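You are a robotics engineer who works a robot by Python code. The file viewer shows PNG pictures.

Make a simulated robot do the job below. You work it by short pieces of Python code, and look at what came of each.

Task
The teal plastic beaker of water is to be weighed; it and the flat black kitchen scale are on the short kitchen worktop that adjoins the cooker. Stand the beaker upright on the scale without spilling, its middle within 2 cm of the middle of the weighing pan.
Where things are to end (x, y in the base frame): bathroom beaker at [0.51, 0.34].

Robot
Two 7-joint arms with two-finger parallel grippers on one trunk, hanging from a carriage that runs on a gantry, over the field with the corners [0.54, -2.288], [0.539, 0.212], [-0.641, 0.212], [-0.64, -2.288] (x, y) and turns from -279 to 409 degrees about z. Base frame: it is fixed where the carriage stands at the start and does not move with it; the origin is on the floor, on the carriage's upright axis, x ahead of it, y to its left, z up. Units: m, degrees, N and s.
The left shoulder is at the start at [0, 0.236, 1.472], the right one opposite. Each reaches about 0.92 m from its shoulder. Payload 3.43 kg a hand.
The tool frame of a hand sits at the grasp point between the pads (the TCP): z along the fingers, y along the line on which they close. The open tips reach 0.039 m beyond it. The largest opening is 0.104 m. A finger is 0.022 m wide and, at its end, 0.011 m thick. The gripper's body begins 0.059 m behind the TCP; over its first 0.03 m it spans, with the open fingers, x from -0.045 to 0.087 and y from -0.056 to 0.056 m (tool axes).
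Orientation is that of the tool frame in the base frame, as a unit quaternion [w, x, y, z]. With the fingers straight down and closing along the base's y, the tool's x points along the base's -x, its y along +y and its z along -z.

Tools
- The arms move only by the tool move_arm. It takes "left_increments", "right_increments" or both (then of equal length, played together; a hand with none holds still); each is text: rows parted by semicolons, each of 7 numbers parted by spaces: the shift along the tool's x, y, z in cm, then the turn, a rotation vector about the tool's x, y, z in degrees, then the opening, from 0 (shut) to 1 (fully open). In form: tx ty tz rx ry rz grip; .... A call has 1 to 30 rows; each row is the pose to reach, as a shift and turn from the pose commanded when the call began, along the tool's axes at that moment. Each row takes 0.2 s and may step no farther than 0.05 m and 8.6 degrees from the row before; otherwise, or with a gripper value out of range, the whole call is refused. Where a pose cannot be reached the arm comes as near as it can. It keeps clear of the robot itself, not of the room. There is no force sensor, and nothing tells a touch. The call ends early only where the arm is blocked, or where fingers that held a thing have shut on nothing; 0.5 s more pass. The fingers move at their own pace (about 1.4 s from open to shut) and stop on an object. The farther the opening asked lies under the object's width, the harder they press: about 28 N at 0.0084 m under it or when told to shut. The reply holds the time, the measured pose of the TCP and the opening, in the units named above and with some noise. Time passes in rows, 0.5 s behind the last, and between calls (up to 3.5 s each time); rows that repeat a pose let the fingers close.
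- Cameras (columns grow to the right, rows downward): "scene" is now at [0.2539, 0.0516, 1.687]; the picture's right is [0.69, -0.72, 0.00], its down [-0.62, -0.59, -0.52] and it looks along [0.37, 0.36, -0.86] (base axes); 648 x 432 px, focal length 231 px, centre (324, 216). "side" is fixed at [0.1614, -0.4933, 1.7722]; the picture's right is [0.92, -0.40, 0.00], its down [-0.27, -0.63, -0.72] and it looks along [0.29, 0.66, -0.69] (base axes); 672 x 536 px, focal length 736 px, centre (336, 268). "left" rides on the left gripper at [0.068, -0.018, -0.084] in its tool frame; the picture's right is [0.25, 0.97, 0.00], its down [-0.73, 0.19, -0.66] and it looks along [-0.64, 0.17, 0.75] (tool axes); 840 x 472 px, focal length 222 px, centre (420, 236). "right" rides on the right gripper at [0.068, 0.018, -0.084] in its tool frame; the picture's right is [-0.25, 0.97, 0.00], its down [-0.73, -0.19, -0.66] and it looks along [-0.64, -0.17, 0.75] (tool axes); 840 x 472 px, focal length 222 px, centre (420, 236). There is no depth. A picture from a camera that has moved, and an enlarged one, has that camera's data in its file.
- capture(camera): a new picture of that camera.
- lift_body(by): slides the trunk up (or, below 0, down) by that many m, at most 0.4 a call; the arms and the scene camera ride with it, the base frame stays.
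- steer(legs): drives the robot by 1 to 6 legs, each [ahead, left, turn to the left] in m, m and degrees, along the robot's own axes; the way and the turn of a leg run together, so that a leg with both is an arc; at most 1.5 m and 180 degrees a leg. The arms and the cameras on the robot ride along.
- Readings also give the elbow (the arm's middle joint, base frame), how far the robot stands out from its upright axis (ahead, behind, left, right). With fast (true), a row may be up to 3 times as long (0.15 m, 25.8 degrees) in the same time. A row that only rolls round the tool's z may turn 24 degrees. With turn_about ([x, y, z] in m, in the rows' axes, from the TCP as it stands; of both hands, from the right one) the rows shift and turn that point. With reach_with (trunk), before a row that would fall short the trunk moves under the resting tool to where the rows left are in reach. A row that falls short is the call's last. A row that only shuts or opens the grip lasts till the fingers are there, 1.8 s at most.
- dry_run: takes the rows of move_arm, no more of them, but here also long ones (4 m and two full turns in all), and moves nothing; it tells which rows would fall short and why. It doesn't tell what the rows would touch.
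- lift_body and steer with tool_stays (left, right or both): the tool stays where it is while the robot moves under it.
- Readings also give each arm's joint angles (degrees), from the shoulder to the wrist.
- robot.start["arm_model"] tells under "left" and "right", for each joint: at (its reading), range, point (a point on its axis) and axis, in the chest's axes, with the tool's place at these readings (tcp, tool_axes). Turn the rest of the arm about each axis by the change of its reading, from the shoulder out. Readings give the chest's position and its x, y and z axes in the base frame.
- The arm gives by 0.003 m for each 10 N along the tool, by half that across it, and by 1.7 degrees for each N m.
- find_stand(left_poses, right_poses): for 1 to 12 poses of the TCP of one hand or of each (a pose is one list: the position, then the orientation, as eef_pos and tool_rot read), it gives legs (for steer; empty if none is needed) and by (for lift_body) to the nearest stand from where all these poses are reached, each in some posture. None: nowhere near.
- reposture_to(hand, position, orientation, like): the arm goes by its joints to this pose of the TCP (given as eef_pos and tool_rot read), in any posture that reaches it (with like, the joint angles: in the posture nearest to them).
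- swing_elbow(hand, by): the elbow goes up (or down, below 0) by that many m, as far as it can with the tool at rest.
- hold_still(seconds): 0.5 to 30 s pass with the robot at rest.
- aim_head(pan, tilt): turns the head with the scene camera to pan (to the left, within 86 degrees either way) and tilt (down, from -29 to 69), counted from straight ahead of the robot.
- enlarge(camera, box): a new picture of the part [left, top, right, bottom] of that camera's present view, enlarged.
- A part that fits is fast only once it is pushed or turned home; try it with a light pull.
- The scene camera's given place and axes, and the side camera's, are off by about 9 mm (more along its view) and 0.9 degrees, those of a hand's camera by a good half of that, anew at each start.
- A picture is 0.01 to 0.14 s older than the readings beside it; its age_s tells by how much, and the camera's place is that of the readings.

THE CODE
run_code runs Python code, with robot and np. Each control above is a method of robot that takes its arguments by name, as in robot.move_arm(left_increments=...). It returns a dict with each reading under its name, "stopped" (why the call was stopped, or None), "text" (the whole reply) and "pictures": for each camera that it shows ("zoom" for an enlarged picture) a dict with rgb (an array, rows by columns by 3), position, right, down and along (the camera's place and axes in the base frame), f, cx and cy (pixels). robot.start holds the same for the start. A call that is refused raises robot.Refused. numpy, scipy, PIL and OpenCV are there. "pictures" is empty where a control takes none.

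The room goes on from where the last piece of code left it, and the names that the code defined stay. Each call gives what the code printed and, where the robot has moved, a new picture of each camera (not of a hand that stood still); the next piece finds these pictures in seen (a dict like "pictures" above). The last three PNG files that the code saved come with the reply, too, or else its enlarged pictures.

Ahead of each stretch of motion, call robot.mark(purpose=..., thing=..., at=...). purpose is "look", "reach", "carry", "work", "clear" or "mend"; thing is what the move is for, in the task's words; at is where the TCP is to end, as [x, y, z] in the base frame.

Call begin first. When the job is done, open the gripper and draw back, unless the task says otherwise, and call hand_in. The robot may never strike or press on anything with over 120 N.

Request:
begin()

```text
The code runs in /workdir/runs/start0.
clock: 0.0
left_eef_pos: [0.3729, 0.2945, 1.18]
left_tool_rot: [-0.001, 0.0, 1.0, 0.0]
left_width: 0.1042
left_joint angles: [9.1, -40.7, 81.1, 77.6, 105.8, 163.9, 96.7]
left_elbow: [0.0281, 0.2403, 1.2496]
right_eef_pos: [0.3701, -0.4153, 1.1301]
right_tool_rot: [0.0, 0.0, 1.0, 0.001]
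right_width: 0.104
right_joint angles: [25.9, -27.2, 64.5, 77.2, 116.2, 152.4, 90.3]
right_elbow: [0.0495, -0.2606, 1.2222]
trunk travel left (down, up): [-0.485, 0.155]
robot x, y, heading: [0.0002, -0.0004, -0.2]
stands out: [0.426, 0.185, 0.362, 0.482]
chest position: [-0.0005, 0.0001, 1.4728]
chest axes: [[1.0, 0.0, 0.0], [0.0, 1.0, 0.0], [0.0, 0.0, 1.0]]
head pan, tilt: [43.7, 58.8]
at 0 s; pictures: scene, right, left, side
```

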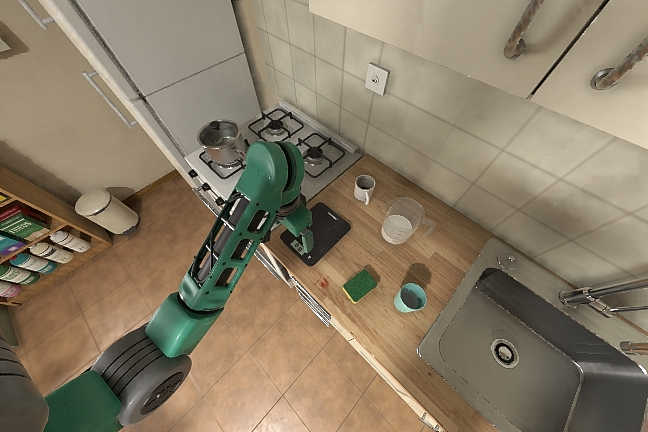

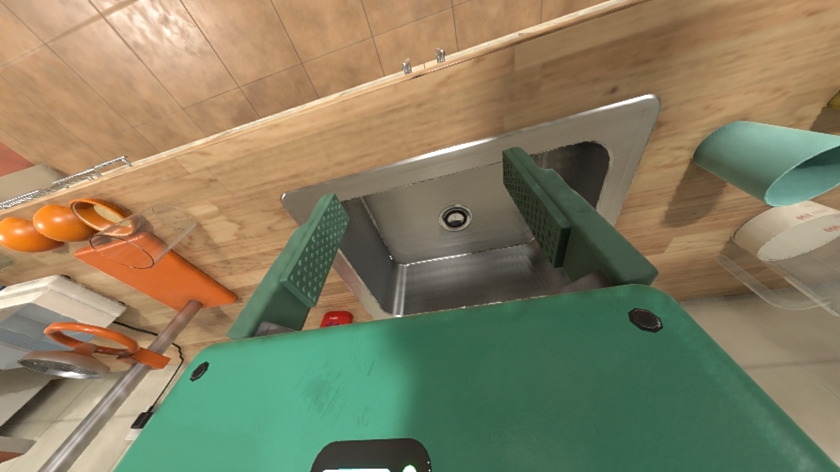

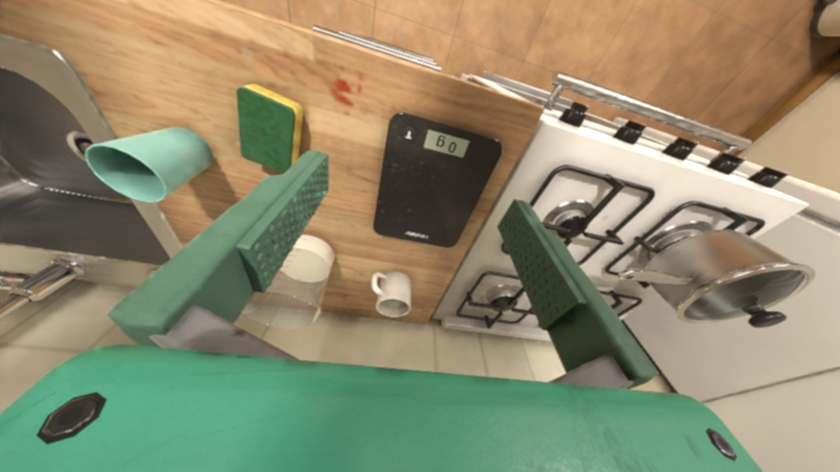

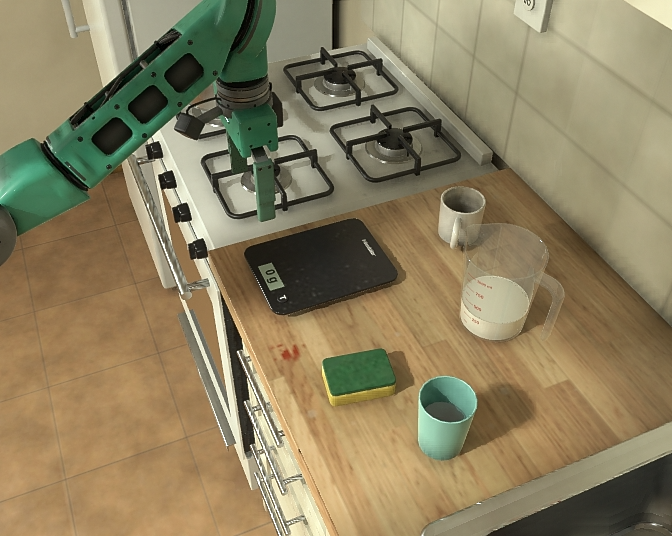

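```python
import json
from PIL import Image
S=robot.start
for k,v in S.items():
    if k not in('pictures','text'): print(k,v)
for k,p in S['pictures'].items():
    print(k,{a:b for a,b in p.items() if a!='rgb'})
Z={}
Z['side_b']=robot.enlarge(camera='side',box=[390,360,510,470])['pictures']['zoom']
Z['side_s']=robot.enlarge(camera='side',box=[230,200,410,330])['pictures']['zoom']
Z['scene_b']=robot.enlarge(camera='scene',box=[360,260,460,330])['pictures']['zoom']
for k,p in Z.items():
    print(k,p['rgb'].shape,{a:b for a,b in p.items() if a!='rgb'})
    Image.fromarray(p['rgb']).save(k+'.png')
```

```text
stopped None
clock 0.0
left_eef_pos [0.3729, 0.2945, 1.18]
left_tool_rot [-0.001, 0.0, 1.0, 0.0]
left_width 0.1042
left_joint angles [9.1, -40.7, 81.1, 77.6, 105.8, 163.9, 96.7]
left_elbow [0.0281, 0.2403, 1.2496]
right_eef_pos [0.3701, -0.4153, 1.1301]
right_tool_rot [0.0, 0.0, 1.0, 0.001]
right_width 0.104
right_joint angles [25.9, -27.2, 64.5, 77.2, 116.2, 152.4, 90.3]
right_elbow [0.0495, -0.2606, 1.2222]
trunk travel left (down, up) [-0.485, 0.155]
robot x, y, heading [0.0002, -0.0004, -0.2]
stands out [0.426, 0.185, 0.362, 0.482]
chest position [-0.0005, 0.0001, 1.4728]
chest axes [[1.0, 0.0, 0.0], [0.0, 1.0, 0.0], [0.0, 0.0, 1.0]]
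head pan, tilt [43.7, 58.8]
arm_model {'left': {'at': [9.13, -40.69, 81.13, 77.6, 105.82, 163.86, 96.69], 'range': [[-107.0, 107.0], [-66.0, 124.0], [-26.0, 95.0], [2.0, 147.0], [-164.0, 164.0], [-164.0, 164.0], [-172.0, 172.0]], 'point': [[0.0, 0.2359, 0.1028], [0.0, 0.2359, 0.0], [-0.1041, 0.2192, -0.1226], [0.0277, 0.2404, -0.2213], [0.1501, 0.26, -0.1978], [0.3733, 0.2959, -0.0774], [0.3733, 0.2959, -0.1474]], 'axis': [[0.0, 0.0, 1.0], [0.1587, -0.9873, 0.0], [0.1587, -0.9873, 0.0], [0.1587, -0.9873, 0.0], [-0.8714, -0.1401, -0.4701], [-0.86, 0.1009, 0.5002], [0.0, 0.0, 1.0]], 'slides': [False, False, False, False, False, False, False], 'tcp': [0.3733, 0.2959, -0.2919], 'tool_axes': [[-1.0, 0.0001, 0.0], [0.0001, 1.0, 0.0], [0.0, 0.0, -1.0]]}, 'right': {'at': [25.88, -27.2, 64.5, 77.18, 116.16, 152.4, 90.28], 'range': [[-107.0, 107.0], [-66.0, 124.0], [-26.0, 95.0], [2.0, 147.0], [-164.0, 164.0], [-164.0, 164.0], [-172.0, 172.0]], 'point': [[0.0, -0.2359, 0.1028], [0.0, -0.2359, 0.0], [-0.0665, -0.2036, -0.1438], [0.0485, -0.2594, -0.2497], [0.1612, -0.3141, -0.2339], [0.3709, -0.4159, -0.1278], [0.3709, -0.4159, -0.1978]], 'axis': [[0.0, 0.0, -1.0], [-0.4365, -0.8997, 0.0], [-0.4365, -0.8997, 0.0], [-0.4365, -0.8997, 0.0], [0.8188, -0.3973, 0.4144], [0.866, 0.0042, -0.5001], [0.0001, 0.0, -1.0]], 'slides': [False, False, False, False, False, False, False], 'tcp': [0.3709, -0.4159, -0.3423], 'tool_axes': [[-1.0, 0.0, -0.0001], [0.0, 1.0, 0.0], [0.0001, 0.0, -1.0]]}}
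scene {'position': array([0.2539, 0.0516, 1.687 ]), 'right': array([ 0.6911, -0.7227,  0.    ]), 'down': array([-0.6182, -0.5912, -0.5179]), 'along': array([ 0.3743,  0.358 , -0.8554]), 'f': 231.1, 'cx': 324.0, 'cy': 216.0, 'age_s': 0.04}
right {'position': array([ 0.3038, -0.3975,  1.2131]), 'right': array([2.529e-01, 9.675e-01, 8.000e-04]), 'down': array([ 0.7298, -0.1914,  0.6564]), 'along': array([ 0.6353, -0.1655, -0.7544]), 'f': 221.5, 'cx': 420.0, 'cy': 236.0, 'age_s': 0.021}
left {'position': array([0.306 , 0.2793, 1.2643]), 'right': array([-2.540e-01,  9.672e-01,  8.000e-04]), 'down': array([0.7294, 0.191 , 0.6569]), 'along': array([ 0.6351,  0.1674, -0.754 ]), 'f': 221.5, 'cx': 420.0, 'cy': 236.0, 'age_s': 0.019}
side {'position': array([ 0.1614, -0.4933,  1.7722]), 'right': array([ 0.9177, -0.3972,  0.    ]), 'down': array([-0.2745, -0.6342, -0.7227]), 'along': array([ 0.2871,  0.6633, -0.6911]), 'f': 736.3, 'cx': 336.0, 'cy': 268.0, 'age_s': 0.058}
side_b (536, 672, 3) {'position': array([ 0.1614, -0.4933,  1.7722]), 'right': array([ 0.9177, -0.3972,  0.    ]), 'down': array([-0.2745, -0.6342, -0.7227]), 'along': array([ 0.2871,  0.6633, -0.6911]), 'f': 3587.9, 'cx': -219.5, 'cy': -448.3, 'age_s': 0.058}
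side_s (536, 672, 3) {'position': array([ 0.1614, -0.4933,  1.7722]), 'right': array([ 0.9177, -0.3972,  0.    ]), 'down': array([-0.2745, -0.6342, -0.7227]), 'along': array([ 0.2871,  0.6633, -0.6911]), 'f': 2748.9, 'cx': 395.7, 'cy': 279.2, 'age_s': 0.058}
scene_b (432, 648, 3) {'position': array([0.2539, 0.0516, 1.687 ]), 'right': array([ 0.6911, -0.7227,  0.    ]), 'down': array([-0.6182, -0.5912, -0.5179]), 'along': array([ 0.3743,  0.358 , -0.8554]), 'f': 1426.1, 'cx': -206.7, 'cy': -271.5, 'age_s': 0.04}
at 0 s; pictures: side_b.png, side_s.png, scene_b.png
```

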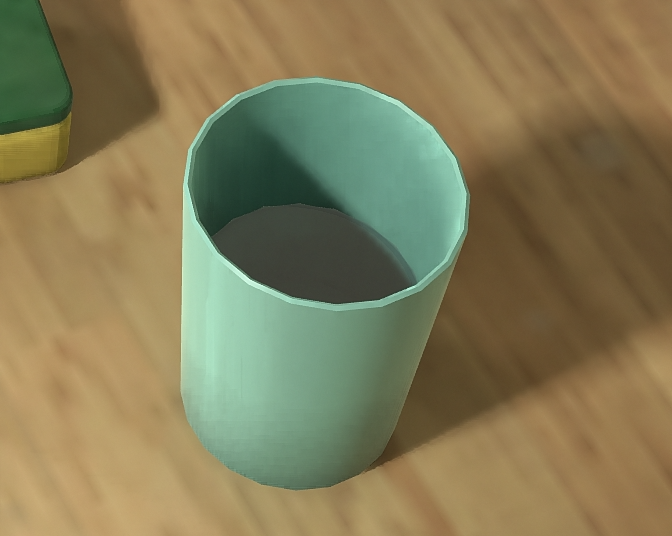

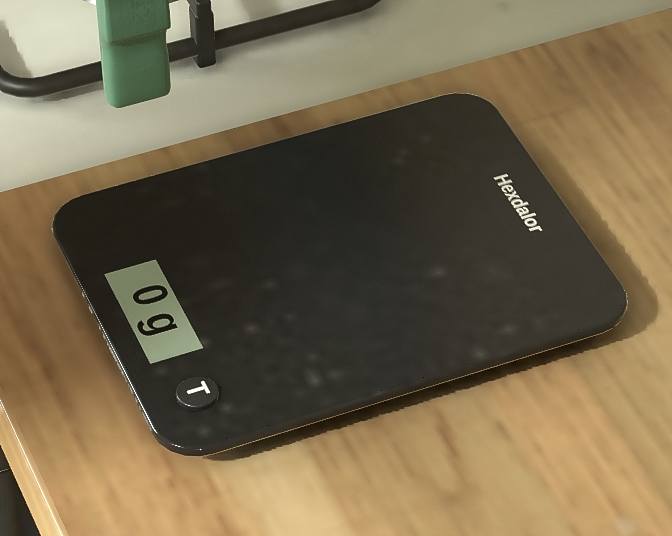

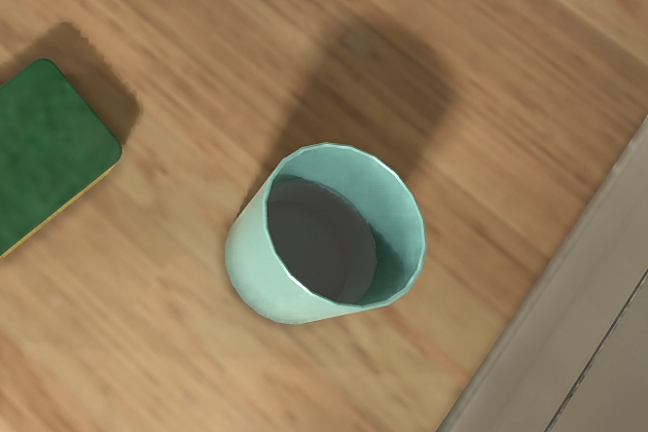

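```python
Z['left_b']=robot.enlarge(camera='left',box=[70,100,250,220])['pictures']['zoom']
Z['left_s']=robot.enlarge(camera='left',box=[340,95,540,265])['pictures']['zoom']
Z['scene_s']=robot.enlarge(camera='scene',box=[265,190,385,280])['pictures']['zoom']
for k in ['left_b','left_s','scene_s']:
    p=Z[k]
    print(k,p['rgb'].shape,{a:b for a,b in p.items() if a!='rgb'})
    Image.fromarray(p['rgb']).save(k+'.png')
```

```text
left_b (472, 840, 3) {'position': array([0.306 , 0.2793, 1.2643]), 'right': array([-2.540e-01,  9.672e-01,  8.000e-04]), 'down': array([0.7294, 0.191 , 0.6569]), 'along': array([ 0.6351,  0.1674, -0.754 ]), 'f': 871.2, 'cx': 1442.7, 'cy': 534.9, 'age_s': 0.019}
left_s (472, 840, 3) {'position': array([0.306 , 0.2793, 1.2643]), 'right': array([-2.540e-01,  9.672e-01,  8.000e-04]), 'down': array([0.7294, 0.191 , 0.6569]), 'along': array([ 0.6351,  0.1674, -0.754 ]), 'f': 614.9, 'cx': 364.5, 'cy': 391.5, 'age_s': 0.019}
scene_s (432, 648, 3) {'position': array([0.2539, 0.0516, 1.687 ]), 'right': array([ 0.6911, -0.7227,  0.    ]), 'down': array([-0.6182, -0.5912, -0.5179]), 'along': array([ 0.3743,  0.358 , -0.8554]), 'f': 1109.2, 'cx': 319.2, 'cy': 124.8, 'age_s': 0.04}
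at 0 s; pictures: left_b.png, left_s.png, scene_s.png
```

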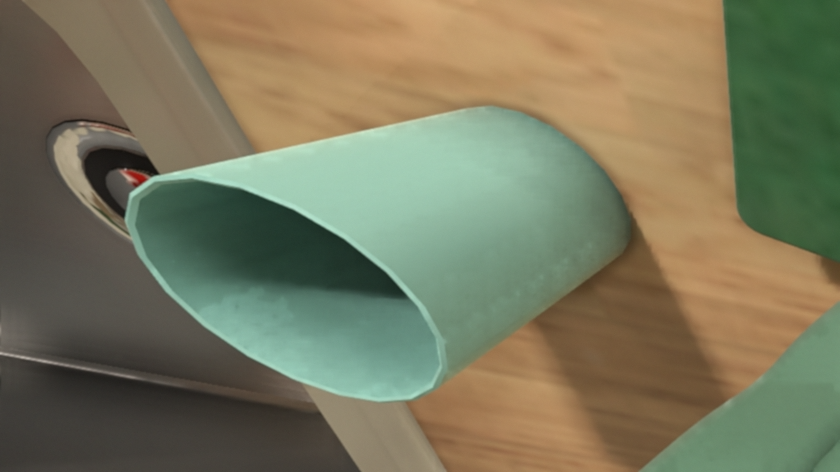

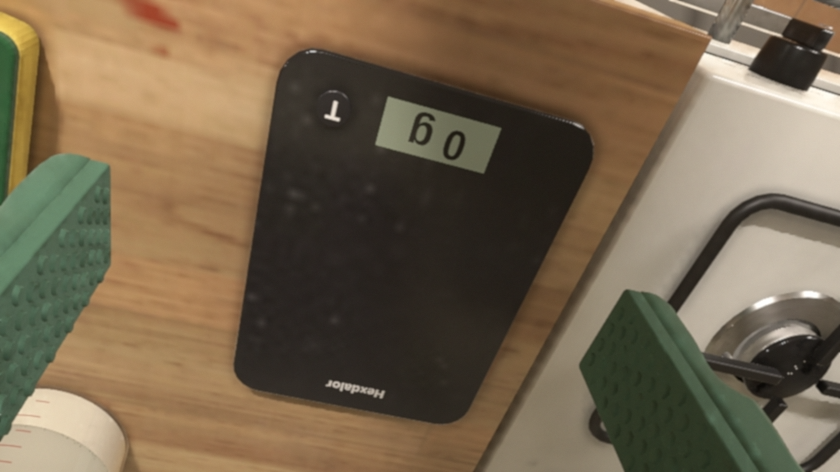

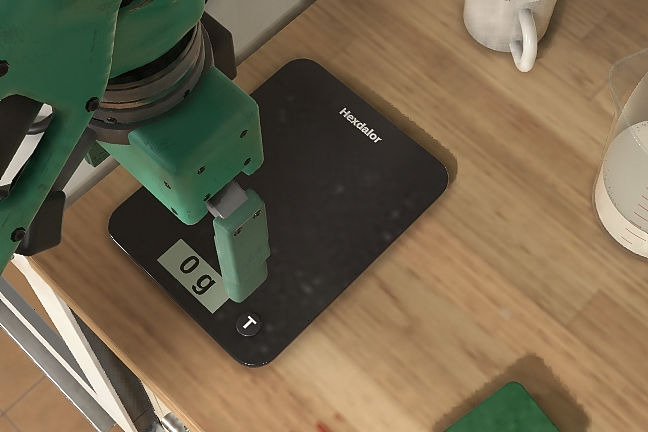

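```python
from scipy.optimize import least_squares
from scipy.spatial.transform import Rotation as Rot
import cv2
def camR(p):
    M=np.stack([p['right'],p['down'],p['along']],1)
    u,s,vt=np.linalg.svd(M); return u@vt
def ray(p,uv,d=None):
    R=camR(p);o=np.array(p['position'],float)
    if d is not None:
        R=Rot.from_rotvec(d[3:]).as_matrix()@R;o=o+d[:3]
    v=R@np.array([(uv[0]-p['cx'])/p['f'],(uv[1]-p['cy'])/p['f'],1]);return o,v/np.linalg.norm(v)
def proj(p,X,d=None):
    R=camR(p);o=np.array(p['position'],float)
    if d is not None:
        R=Rot.from_rotvec(d[3:]).as_matrix()@R;o=o+d[:3]
    c=(np.asarray(X)-o)@R
    return np.stack([p['cx']+p['f']*c[...,0]/c[...,2],p['cy']+p['f']*c[...,1]/c[...,2]],-1)
def tri(obs):
    A=np.zeros((3,3));b=np.zeros(3)
    for p,uv in obs:
        o,v=ray(p,uv);M=np.eye(3)-np.outer(v,v);A+=M;b+=M@o
    X=np.linalg.solve(A,b)
    return X,[round(float(np.linalg.norm(np.cross(X-ray(p,uv)[0],ray(p,uv)[1]))),4) for p,uv in obs]
def onz(p,uv,z,d=None):
    o,v=ray(p,uv,d);return o+v*(z-o[2])/v[2]
pts={'T':[('side_s',(197,390)),('left_s',(334,107)),('scene_s',(249,323))],
'd1':[('side_s',(104.5,273)),('left_s',(501,127)),('scene_s',(157,259))],
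'd2':[('side_s',(155,260)),('left_s',(484,173)),('scene_s',(181,238.5))],
'd3':[('side_s',(203,349)),('left_s',(375,144))],
'd4':[('side_s',(148,364)),('left_s',(388,96.5)),('scene_s',(212.5,313))],
'H':[('side_s',(517,204)),('left_s',(355.5,389)),('scene_s',(360,126))]}
for k,o in pts.items(): print(k,*tri([(Z[a],b) for a,b in o]))
print('rim',tri([(Z['side_b'],(327,194)),(Z['scene_b'],(345,226)),(Z['left_b'],(290,290))]))
Z['right_b']=robot.enlarge(camera='right',box=[630,80,840,240])['pictures']['zoom']
Z['side_m']=robot.enlarge(camera='side',box=[260,320,440,440])['pictures']['zoom']
Z['left_m']=robot.enlarge(camera='left',box=[200,60,400,180])['pictures']['zoom']
for k in ['right_b','side_m','left_m']:
    Image.fromarray(Z[k]['rgb']).save(k+'.png')
```

```text
T [0.41481857 0.29023311 0.92517365] [0.0067, 0.009, 0.0156]
d1 [0.40353839 0.37941781 0.92012075] [0.0067, 0.0092, 0.0158]
d2 [0.42893798 0.38075044 0.91727707] [0.0076, 0.0077, 0.0152]
d3 [0.41958421 0.31527324 0.92228787] [0.0003, 0.0003]
d4 [0.40250245 0.31618877 0.92230829] [0.0075, 0.0081, 0.0156]
H [0.59720708 0.34812009 0.92145626] [0.0103, 0.0024, 0.0126]
rim (array([ 0.51990103, -0.03537943,  1.0092191 ]), [0.0067, 0.0123, 0.006])
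at 0 s; pictures: right_b.png, side_m.png, left_m.png
```

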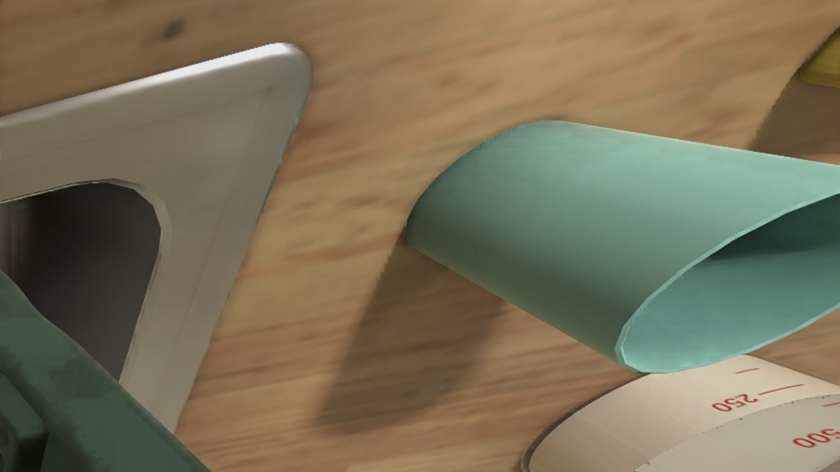

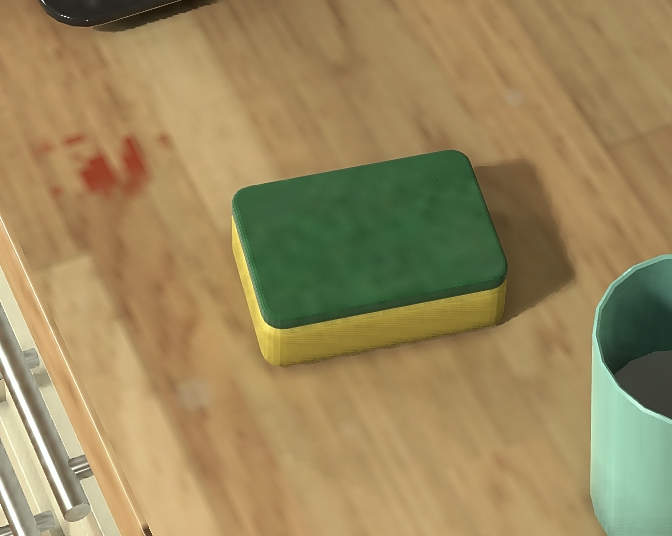

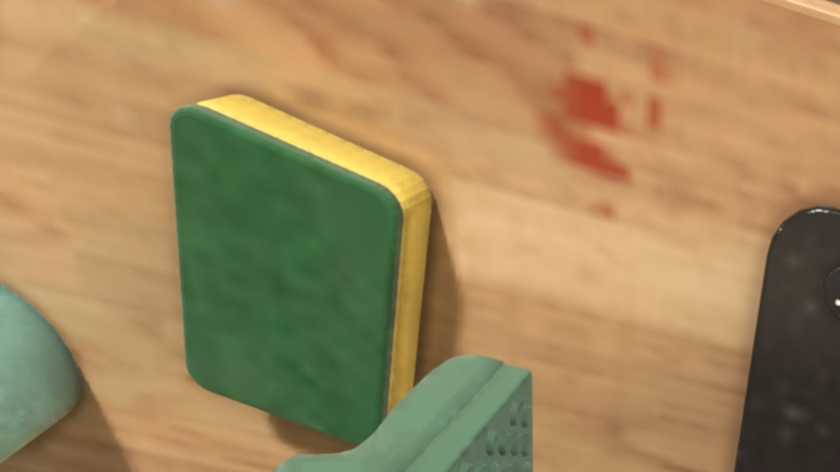

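```python
rim={'side_b':[(318,78),(277,81),(238,94),(208,118),(189,150),(184,185),(193,222),(215,257),(248,285),(291,303),(336,310),(381,306),(420,290),(450,264),(466,231),(469,194),(457,157),(433,125),(400,100),(360,84)],
'scene_b':[(327,143),(303,147),(282,161),(268,183),(264,209),(268,237),(280,264),(301,288),(327,303),(356,310),(383,307),(406,292),(420,271),(426,245),(421,215),(406,187),(382,162),(355,148)],
'left_b':[(152,177),(131,192),(125,218),(136,255),(165,293),(207,331),(258,365),(313,390),(368,401),(412,399),(440,383),(446,345),(430,305),(389,263),(335,227),(283,198),(233,182),(186,174)],
'right_b':[(615,350),(622,366),(647,374),(690,371),(750,353),(815,319),(624,323),(652,290),(700,254),(763,220),(830,194)]}
base={'side_b':[(181,395),(186,420),(204,450),(232,474),(268,487),(300,490),(335,485),(368,470),(388,447)],
'scene_b':[(225,250),(226,273),(237,297),(256,314),(278,323),(298,324)],
'left_b':[(490,106),(520,112),(556,130),(590,158),(617,192),(630,222),(629,244)],
'right_b':[(548,121),(515,127),(478,145),(443,172),(417,202),(406,228)]}
cams=['side','scene','left','right']
sig={'side':(0.006,0.55),'scene':(0.006,0.55),'left':(0.003,0.3),'right':(0.003,0.3)}
planepts={'s1':[('side_m',(165,141)),('left_m',(604,210))],'s2':[('side_m',(56,190)),('left_m',(585,33))],'s3':[('side_m',(76,139)),('left_m',(655,112))]}
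def unpack(x):
    D={c:x[6*i:6*i+6] for i,c in enumerate(cams)}
    return D,x[24:31],x[31:]
def res(x):
    D,(bx,by,zr,rr,zw,rb,zs),rest=unpack(x);r=[]
    for c in cams:
        r+=list(D[c][:3]/sig[c][0])+list(D[c][3:]/np.radians(sig[c][1]))
    for dat,z,rad,s in((rim,zr,rr,0.0007),(base,zw,rb,0.001)):
        for k,L in dat.items():
            for uv in L:
                X=onz(Z[k],uv,z,D[k.split('_')[0]]);r.append((np.hypot(X[0]-bx,X[1]-by)-rad)/s)
    for dat,z,s in((pts,zs,0.0007),(planepts,zw,0.0012)):
        for n,o in dat.items():
            Xs=np.array([onz(Z[k],uv,z+(0.002 if n=='T' else 0),D[k.split('_')[0]])[:2] for k,uv in o])
            r+=list(((Xs-Xs.mean(0))/s).ravel())
    return np.array(r)
x0=np.r_[np.zeros(24),0.52,-0.035,1.01,0.038,0.9,0.03,0.92]
sol=least_squares(res,x0,x_scale=0.01)
D,par,_=unpack(sol.x)
cov=np.linalg.inv(sol.jac.T@sol.jac)
print(par.round(4),np.sqrt(np.diag(cov))[24:].round(4),sol.cost,len(sol.fun))
for c in cams: print(c,D[c][:3].round(4),np.degrees(D[c][3:]).round(2))
zs=par[6]
for k,L in {'side_s':[(80,195),(445,95),(495,108),(624,288),(610,330),(212,454),(160,437),(55,243)],'left_s':[(590,165),(467,410),(440,423),(256,391),(234,365),(279,75),(318,49),(575,123)]}.items():
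    print(k,np.array([onz(Z[k],uv,zs,D[k.split('_')[0]])[:2] for uv in L]).round(4).tolist())
for n,o in pts.items(): print(n,onz(Z[o[0][0]],o[0][1],zs,D['side']).round(4))
# water level: far edge of the surface
o,v=ray(Z['side_b'],(300,204),D['side'])
for z in np.arange(0.93,1.0,0.01):
    X=o+v*(z-o[2])/v[2];print(round(z,2),np.hypot(X[0]-par[0],X[1]-par[1]).round(4))
P=S['pictures']
print('jug base',onz(P['side'],(494,315),par[4],D['side']),'handle',tri([(P['side'],(560,290)),(P['scene'],(434,223))]),'jug rim',tri([(P['side'],(507,250)),(P['scene'],(406,214))]))
print('mug rim',tri([(P['side'],(462,200)),(P['scene'],(365,183))]))
print('sponge',onz(P['side'],(358,371),par[4]+.03,D['side']))
```

```text
[ 0.5122 -0.0281  1.0058  0.0371  0.9118  0.031   0.9317] [0.0026 0.0022 0.0028 0.0002 0.0033 0.0005 0.0035] 41.727341047353285 165
side [-0.0042  0.0038 -0.0014] [ 0.12 -0.22  0.2 ]
scene [-0.0159  0.0061  0.0028] [-0.44  0.61  0.57]
left [ 0.0036 -0.0022 -0.0053] [0.54 0.66 0.04]
right [ 0.0014 -0.0003  0.0049] [ 0.07 -0.22 -0.11]
side_s [[0.3965, 0.4296], [0.5794, 0.4297], [0.5973, 0.4116], [0.5981, 0.277], [0.5806, 0.2557], [0.3957, 0.2546], [0.3791, 0.2722], [0.3759, 0.4032]]
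left_s [[0.3957, 0.429], [0.5784, 0.4287], [0.5954, 0.4141], [0.5975, 0.279], [0.5782, 0.2613], [0.3939, 0.2608], [0.3781, 0.2767], [0.3781, 0.411]]
T [0.4028 0.2918 0.9317]
d1 [0.39   0.3759 0.9317]
d2 [0.4135 0.3751 0.9317]
d3 [0.4137 0.314  0.9317]
d4 [0.3888 0.3147 0.9317]
H [0.578  0.3458 0.9317]
0.93 0.0515
0.94 0.044
0.95 0.0366
0.96 0.0292
0.97 0.0218
0.98 0.0147
0.99 0.0084
jug base [0.70401124 0.14296414 0.91179406] handle (array([0.74768623, 0.04868353, 1.04108757]), [0.0109, 0.0109]) jug rim (array([0.70544187, 0.1297345 , 1.0607089 ]), [0.0068, 0.0068])
mug rim (array([0.75910173, 0.32739028, 0.99483895]), [0.0105, 0.0105])
sponge [0.44809528 0.10368383 0.94179406]
at 0 s; pictures: none, as the robot has not moved
```

```python
def q2R(q): return Rot.from_quat([q[1],q[2],q[3],q[0]])
Rdown=q2R([0,0,1,0])
def rows_from(p0,R0,P,G,Rg=None):
    out=[];n=len(P)
    rv=np.zeros(3) if Rg is None else np.degrees((R0.inv()*Rg).as_rotvec())
    G=np.broadcast_to(G,(n,))
    for i,(p,g) in enumerate(zip(P,G)):
        t=R0.inv().apply(np.asarray(p)-p0)*100
        out.append(' '.join('%.3f'%v for v in (*t,*(rv*(i+1)/n),g)))
    return '; '.join(out)
def bez(C,n,ramp=0.35):
    from math import comb
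    C=np.array(C,float);m=len(C)-1;u=np.linspace(0,1,600)
    B=sum(comb(m,i)*(u**i*(1-u)**(m-i))[:,None]*C[i] for i in range(m+1))
    s=np.r_[0,np.cumsum(np.linalg.norm(np.diff(B,axis=0),axis=1))]
    v=np.minimum(1,np.minimum(u,1-u)/ramp);v=0.5-0.5*np.cos(np.pi*v)
    w=np.cumsum(v);w/=w[-1]
    ss=np.interp(np.arange(1,n+1)/n,u,w)*s[-1]
    return np.stack([np.interp(ss,s,B[:,k]) for k in range(3)],1)
p0=np.array(S['left_eef_pos']);R0=q2R(S['left_tool_rot'])
pre=np.array([0.512,-0.028,1.075])
path=bez([p0,[0.512,-0.028,1.17],pre],13,0.3)
print(np.linalg.norm(np.diff(np.vstack([p0,path]),axis=0),axis=1).round(3))
test=list(path)+[[0.512,-0.028,0.985],[0.512,-0.028,1.06],[0.51,0.15,1.06],[0.508,0.343,1.06],[0.508,0.343,1.0],[0.508,0.343,1.12],[0.42,0.33,1.18]]
print(robot.dry_run(left_increments=rows_from(p0,R0,test,1,Rdown))['text'])
```

```text
[0.002 0.014 0.03  0.041 0.043 0.043 0.043 0.043 0.043 0.041 0.03  0.014
 0.002]
every row is in reach
at 0 s; pictures: scene, side
```

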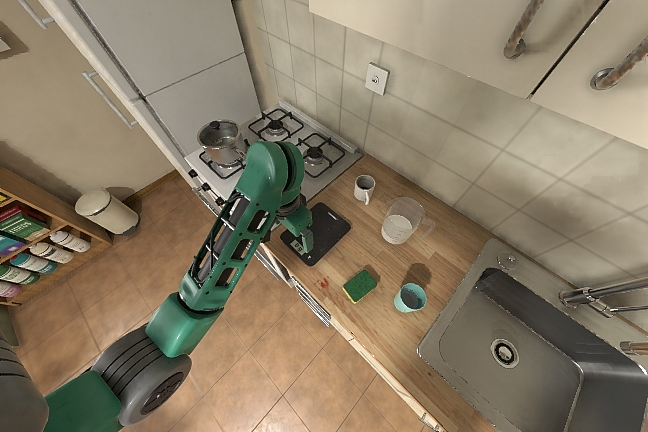

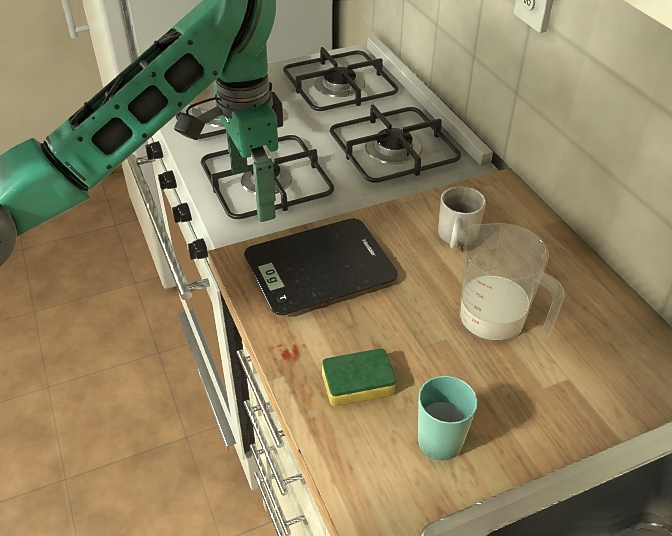

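```python
robot.mark(purpose='reach',thing='teal plastic beaker of water',at=[0.512,-0.028,0.99])
r=robot.move_arm(left_increments=rows_from(p0,R0,path,1,Rdown))
print(r['text'])
```

```text
clock: 3.0
left_eef_pos: [0.5123, -0.0267, 1.0753]
left_tool_rot: [-0.001, 0.0, 1.0, 0.0]
left_width: 0.1042
left_joint angles: [-27.1, 22.5, 21.7, 59.7, 132.4, 130.9, 159.5]
left_elbow: [0.1778, 0.1479, 1.2352]
right_eef_pos: [0.3701, -0.4152, 1.1301]
right_tool_rot: [0.0, 0.0, 1.0, 0.001]
right_width: 0.104
right_joint angles: [25.9, -27.0, 63.7, 77.5, 116.8, 151.7, 90.9]
right_elbow: [0.0492, -0.2605, 1.2256]
left joints allow a turn about the tool's z of: [340.0, -10.0]
trunk travel left (down, up): [-0.485, 0.155]
robot x, y, heading: [0.0002, -0.0004, -0.2]
stands out: [0.569, 0.154, 0.331, 0.482]
chest position: [0.0004, 0.0005, 1.4755]
chest axes: [[1.0, 0.0, 0.0], [0.0, 1.0, 0.0], [0.0, 0.0, 1.0]]
head pan, tilt: [43.7, 58.8]
at 3 s; pictures: scene, left, side
```

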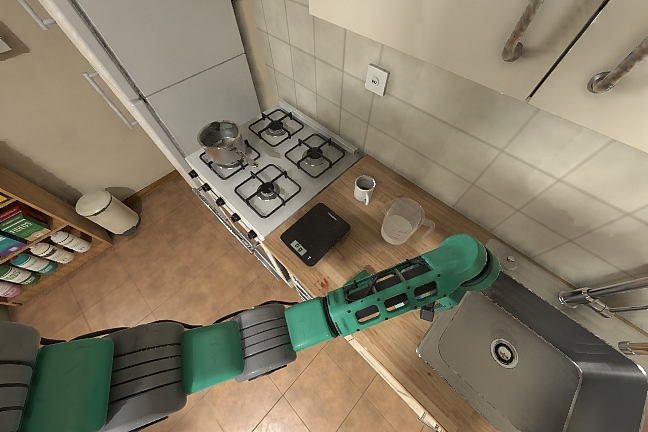

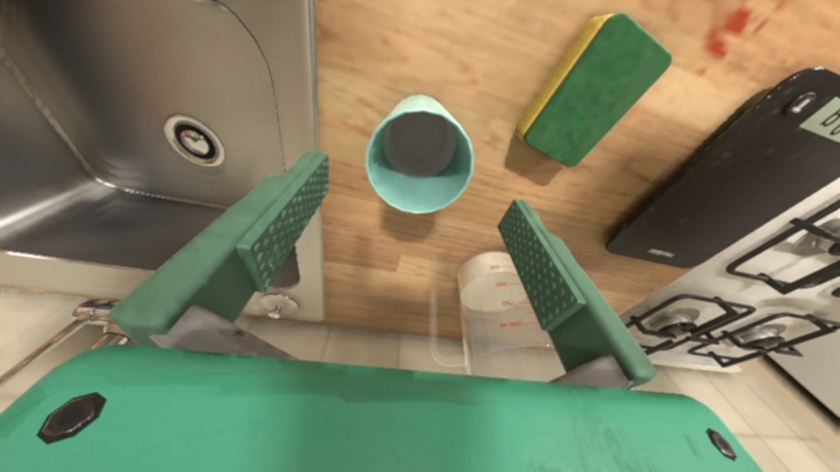

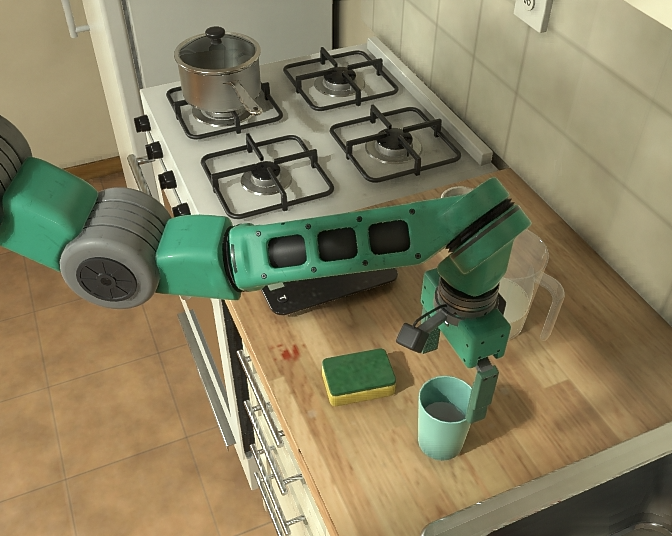

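```python
Z['left_b2']=robot.enlarge(camera='left',box=[320,85,520,225])['pictures']['zoom']
Z['left_s2']=robot.enlarge(camera='left',box=[590,0,840,280])['pictures']['zoom']
Z['side_g']=robot.enlarge(camera='side',box=[380,300,540,470])['pictures']['zoom']
for k in ['left_b2','left_s2','side_g']:
    p=Z[k];print(k,{a:b for a,b in p.items() if a!='rgb'})
    im=p['rgb'].copy()
    if k=='left_b2':
        a=np.linspace(0,2*np.pi,40)
        for z,rad in((par[2],par[3]),(par[4],par[5])):
            for uv in proj(p,np.stack([par[0]+rad*np.cos(a),par[1]+rad*np.sin(a),z+0*a],1),D['left']):
                cv2.circle(im,tuple(int(round(x)) for x in uv),1,(255,0,0),-1)
    Image.fromarray(im).save(k+'.png')
```

```text
left_b2 {'position': array([ 0.4439, -0.0444,  1.1596]), 'right': array([-2.516e-01,  9.679e-01,  6.000e-04]), 'down': array([0.731 , 0.1896, 0.6555]), 'along': array([ 0.6343,  0.1654, -0.7552]), 'f': 746.7, 'cx': 420.0, 'cy': 509.1, 'age_s': 0.043}
left_s2 {'position': array([ 0.4439, -0.0444,  1.1596]), 'right': array([-2.516e-01,  9.679e-01,  6.000e-04]), 'down': array([0.731 , 0.1896, 0.6555]), 'along': array([ 0.6343,  0.1654, -0.7552]), 'f': 373.4, 'cx': 132.0, 'cy': 397.8, 'age_s': 0.043}
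side_g {'position': array([ 0.1614, -0.4933,  1.7722]), 'right': array([ 0.9177, -0.3972,  0.    ]), 'down': array([-0.2745, -0.6342, -0.7227]), 'along': array([ 0.2871,  0.6633, -0.6911]), 'f': 2321.6, 'cx': -55.0, 'cy': -100.9, 'age_s': 0.048}
at 3 s; pictures: left_b2.png, left_s2.png, side_g.png
```

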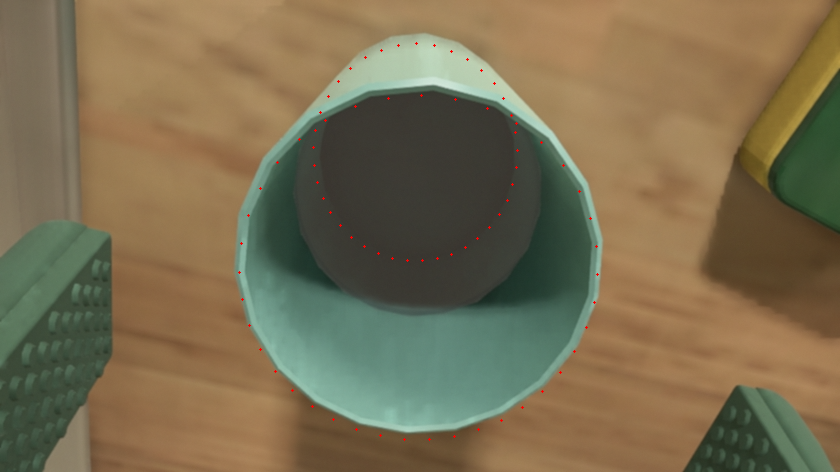

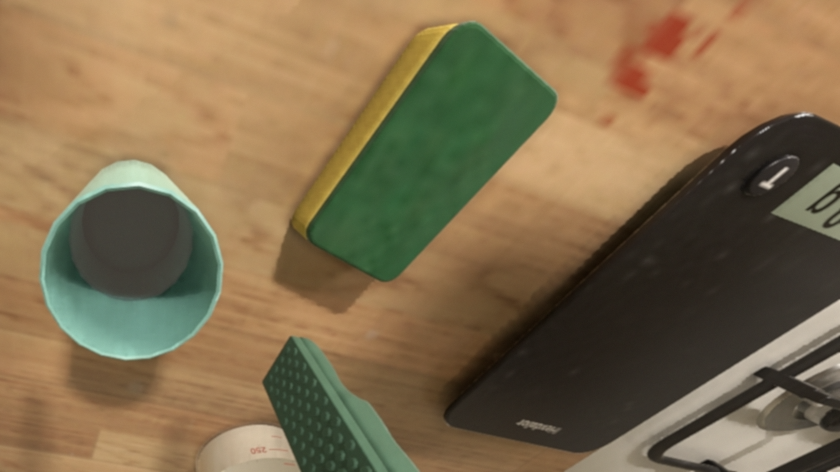

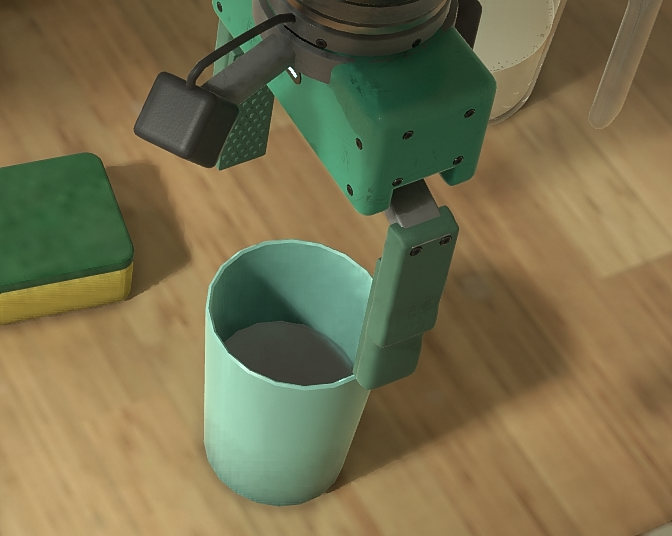

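```python
rim['left_b2']=[(432,78),(368,86),(309,114),(263,159),(238,214),(235,273),(250,330),(282,379),(327,415),(380,432),(437,434),(492,421),(539,393),(576,350),(597,298),(602,241),(589,184),(551,132),(496,95)]
base['left_b2']=[(420,34),(388,38),(360,54),(450,39),(478,56)]
pts['T'].append(('left_s2',(773,177)));pts['d3'].append(('left_s2',(772,212)));pts['d4'].append(('left_s2',(833,164)));pts['H'].append(('left_s2',(539,426.5)))
planepts['s1'].append(('left_s2',(607,121)))
tcp=np.array(r['left_eef_pos']);Rt=q2R(r['left_tool_rot'])
tips=[('left_b2',(111,233),(1,-1)),('left_b2',(111,356),(-1,-1)),('left_b2',(738,386),(1,1)),('left_s2',(263,383),(-1,1)),('side_g',(219,170),(1,1)),('side_g',(266,154),(-1,1))]
def res2(x):
    rr=list(res(x[:31]));D=unpack(x)[0];w,h,zt=x[31:]
    rr+=[(w-0.011)/0.002,(h-0.052)/0.001,(zt-0.039)/0.001]
    for k,uv,(sx,sy) in tips:
        X=tcp+Rt.apply([sx*w,sy*h,zt]);o,v=ray(Z[k],uv,D[k.split('_')[0]])
        rr+=list(np.cross(X-o,v)/0.001)
    return np.array(rr)
sol=least_squares(res2,np.r_[sol.x[:31],0.011,0.052,0.039],x_scale=0.01)
D,par,rest=unpack(sol.x);cov=np.linalg.inv(sol.jac.T@sol.jac)
print(par.round(4),rest.round(4),np.sqrt(np.diag(cov))[24:].round(4),sol.cost,len(sol.fun))
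for c in cams: print(c,D[c][:3].round(4),np.degrees(D[c][3:]).round(2))
zs=par[6]
for k,L in {'side_s':[(80,195),(445,95),(495,108),(624,288),(610,330),(212,454),(160,437),(55,243)],'left_s':[(590,165),(467,410),(440,423),(256,391),(234,365),(279,75),(318,49),(575,123)]}.items():
    print(k,np.array([onz(Z[k],uv,zs,D[k.split('_')[0]])[:2] for uv in L]).round(4).tolist())
# pad extent
p=seen['left']
for uv,sy in(((263,291),-1),((546,331),1),((585,304),1)):
    o,v=ray(p,uv,D['left']);o=Rt.inv().apply(o-tcp);v=Rt.inv().apply(v);print((o+v*(sy*0.052-o[1])/v[1]).round(4))
```

```text
[ 0.5108 -0.0289  1.0053  0.0371  0.9115  0.0308  0.93  ] [0.0109 0.0533 0.0385] [0.0009 0.0006 0.0015 0.0001 0.0017 0.0004 0.0016 0.0004 0.0007 0.0009] 52.29484025386361 220
side [-0.0066  0.0087 -0.0033] [-0.05 -0.22 -0.1 ]
scene [-0.0159  0.0078 -0.0002] [-0.56  0.61  0.27]
left [ 0.0049 -0.0012 -0.008 ] [ 0.23  0.69 -0.3 ]
right [ 0.0008 -0.0006  0.0041] [ 0.07 -0.22 -0.07]
side_s [[0.398, 0.4277], [0.5802, 0.4268], [0.598, 0.4087], [0.5983, 0.2749], [0.5808, 0.2538], [0.3964, 0.2537], [0.3799, 0.2713], [0.3773, 0.4016]]
left_s [[0.3971, 0.4268], [0.5787, 0.4255], [0.5956, 0.4108], [0.5975, 0.2765], [0.5783, 0.259], [0.3947, 0.2595], [0.379, 0.2756], [0.3795, 0.4091]]
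[-0.0049 -0.052  -0.0341]
[-0.008   0.052  -0.0335]
[ 0.0133  0.052  -0.0344]
at 3 s; pictures: none, as the robot has not moved
```

```python
g=np.array([0.511,-0.029,0.990])
p0=np.array(r['left_eef_pos']);R0=Rdown
path=list(bez([p0,g],6,0.45))+[g,g,g]
G=[1]*6+[0.63]*3
robot.mark(purpose='reach',thing='teal plastic beaker of water',at=g.tolist())
r=robot.move_arm(left_increments=rows_from(p0,R0,path[:-1],G[:-1]))
print(r['text'])
```

```text
clock: 6.2
left_eef_pos: [0.5123, -0.0298, 0.9903]
left_tool_rot: [-0.001, 0.0, 1.0, -0.001]
left_width: 0.0728
left_joint angles: [-27.4, 25.5, 12.4, 54.8, 142.8, 113.3, 170.1]
left_elbow: [0.1753, 0.1452, 1.2246]
right_eef_pos: [0.3701, -0.4152, 1.1301]
right_tool_rot: [0.0, 0.0, 1.0, 0.001]
right_width: 0.104
right_joint angles: [25.9, -27.0, 63.7, 77.5, 116.8, 151.7, 90.9]
right_elbow: [0.0492, -0.2605, 1.2256]
left joints allow a turn about the tool's z of: [350.0, 0.0]
trunk travel left (down, up): [-0.489, 0.151]
robot x, y, heading: [0.0002, -0.0004, -0.2]
stands out: [0.561, 0.154, 0.331, 0.482]
chest position: [0.0004, 0.0005, 1.4755]
chest axes: [[1.0, 0.0, 0.0], [0.0, 1.0, 0.0], [0.0, 0.0, 1.0]]
head pan, tilt: [43.7, 58.8]
at 6 s; pictures: scene, left, side
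```

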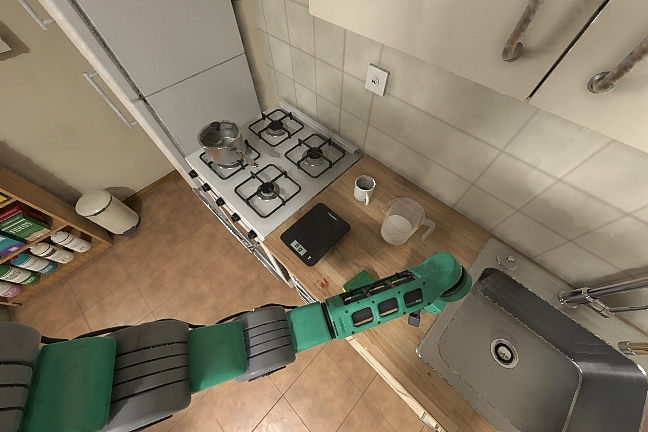

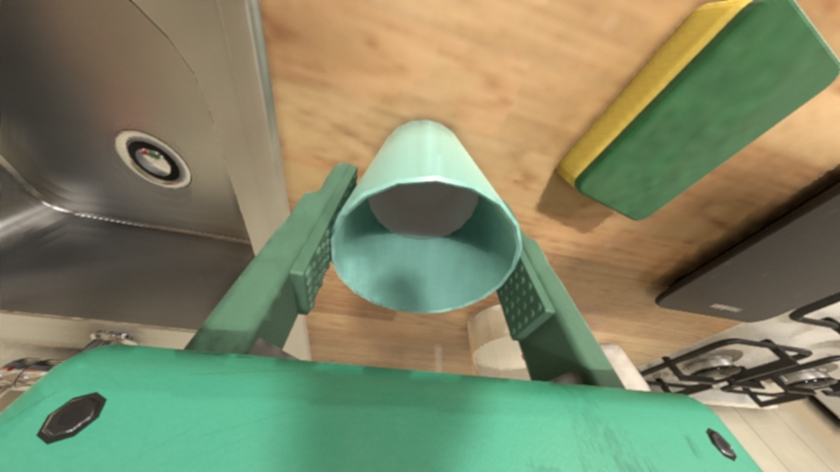

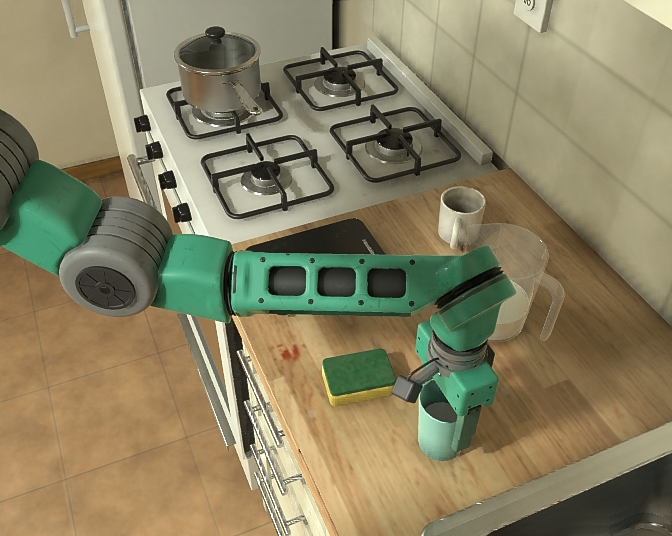

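```python
Z['grip']=robot.enlarge(camera='left',box=[300,100,560,330])['pictures']['zoom']
p0=np.array(r['left_eef_pos']);grip_p=p0.copy()
tgt=np.array([0.509,0.341,1.009]);above=tgt+[0,0,0.014]
path=bez([p0,p0+[0,0,0.08],p0+[0,0.01,0.11],above+[0,-0.01,0.07],above+[0,0,0.055],above],24,0.3)
print(path.round(3),np.linalg.norm(np.diff(np.vstack([p0,path]),axis=0),axis=1).round(3))
rows=rows_from(p0,Rdown,path,0.63)
d=robot.dry_run(left_increments=rows)['text'];print(d)
if 'every row is in reach' in d:
    robot.mark(purpose='carry',thing='teal plastic beaker of water',at=tgt.tolist())
    r=robot.move_arm(left_increments=rows);print(r['text'])
    Z['grip2']=robot.enlarge(camera='left',box=[300,100,560,330])['pictures']['zoom']
    Z['side_p']=robot.enlarge(camera='side',box=[230,180,410,330])['pictures']['zoom']
    for k in ['grip','grip2','side_p']: Image.fromarray(Z[k]['rgb']).save(k+'.png')
```

```text
[[ 0.512 -0.03   0.991]
 [ 0.512 -0.03   0.994]
 [ 0.512 -0.03   1.001]
 [ 0.512 -0.029  1.014]
 [ 0.512 -0.023  1.032]
 [ 0.512 -0.009  1.05 ]
 [ 0.512  0.014  1.063]
 [ 0.512  0.039  1.071]
 [ 0.511  0.066  1.077]
 [ 0.511  0.092  1.08 ]
 [ 0.511  0.119  1.082]
 [ 0.511  0.146  1.084]
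 [ 0.51   0.173  1.084]
 [ 0.51   0.2    1.084]
 [ 0.51   0.226  1.082]
 [ 0.51   0.253  1.08 ]
 [ 0.51   0.28   1.076]
 [ 0.509  0.305  1.069]
 [ 0.509  0.326  1.059]
 [ 0.509  0.338  1.046]
 [ 0.509  0.341  1.033]
 [ 0.509  0.341  1.026]
 [ 0.509  0.341  1.023]
 [ 0.509  0.341  1.023]] [0.    0.003 0.007 0.013 0.019 0.023 0.026 0.027 0.027 0.027 0.027 0.027
 0.027 0.027 0.027 0.027 0.027 0.026 0.023 0.018 0.013 0.007 0.003 0.   ]
every row is in reach
clock: 11.3
left_eef_pos: [0.5073, 0.3414, 1.0227]
left_tool_rot: [-0.001, 0.0, 1.0, 0.0]
left_width: 0.0728
left_joint angles: [11.8, 8.4, 24.3, 68.6, 135.2, 126.6, 123.3]
left_elbow: [0.1381, 0.2653, 1.1988]
right_eef_pos: [0.37, -0.4153, 1.1301]
right_tool_rot: [0.0, 0.0, 1.0, 0.001]
right_width: 0.104
right_joint angles: [25.9, -27.0, 63.7, 77.5, 116.8, 151.7, 90.9]
right_elbow: [0.0492, -0.2605, 1.2256]
left joints allow a turn about the tool's z of: [300.0, -50.0]
trunk travel left (down, up): [-0.489, 0.151]
robot x, y, heading: [0.0002, -0.0004, -0.2]
stands out: [0.571, 0.154, 0.403, 0.482]
chest position: [0.0003, 0.0005, 1.4755]
chest axes: [[1.0, 0.0, -0.0001], [0.0, 1.0, -0.0001], [0.0001, 0.0001, 1.0]]
head pan, tilt: [43.7, 58.8]
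at 11 s; pictures: scene, left, side, grip.png, grip2.png, side_p.png
```

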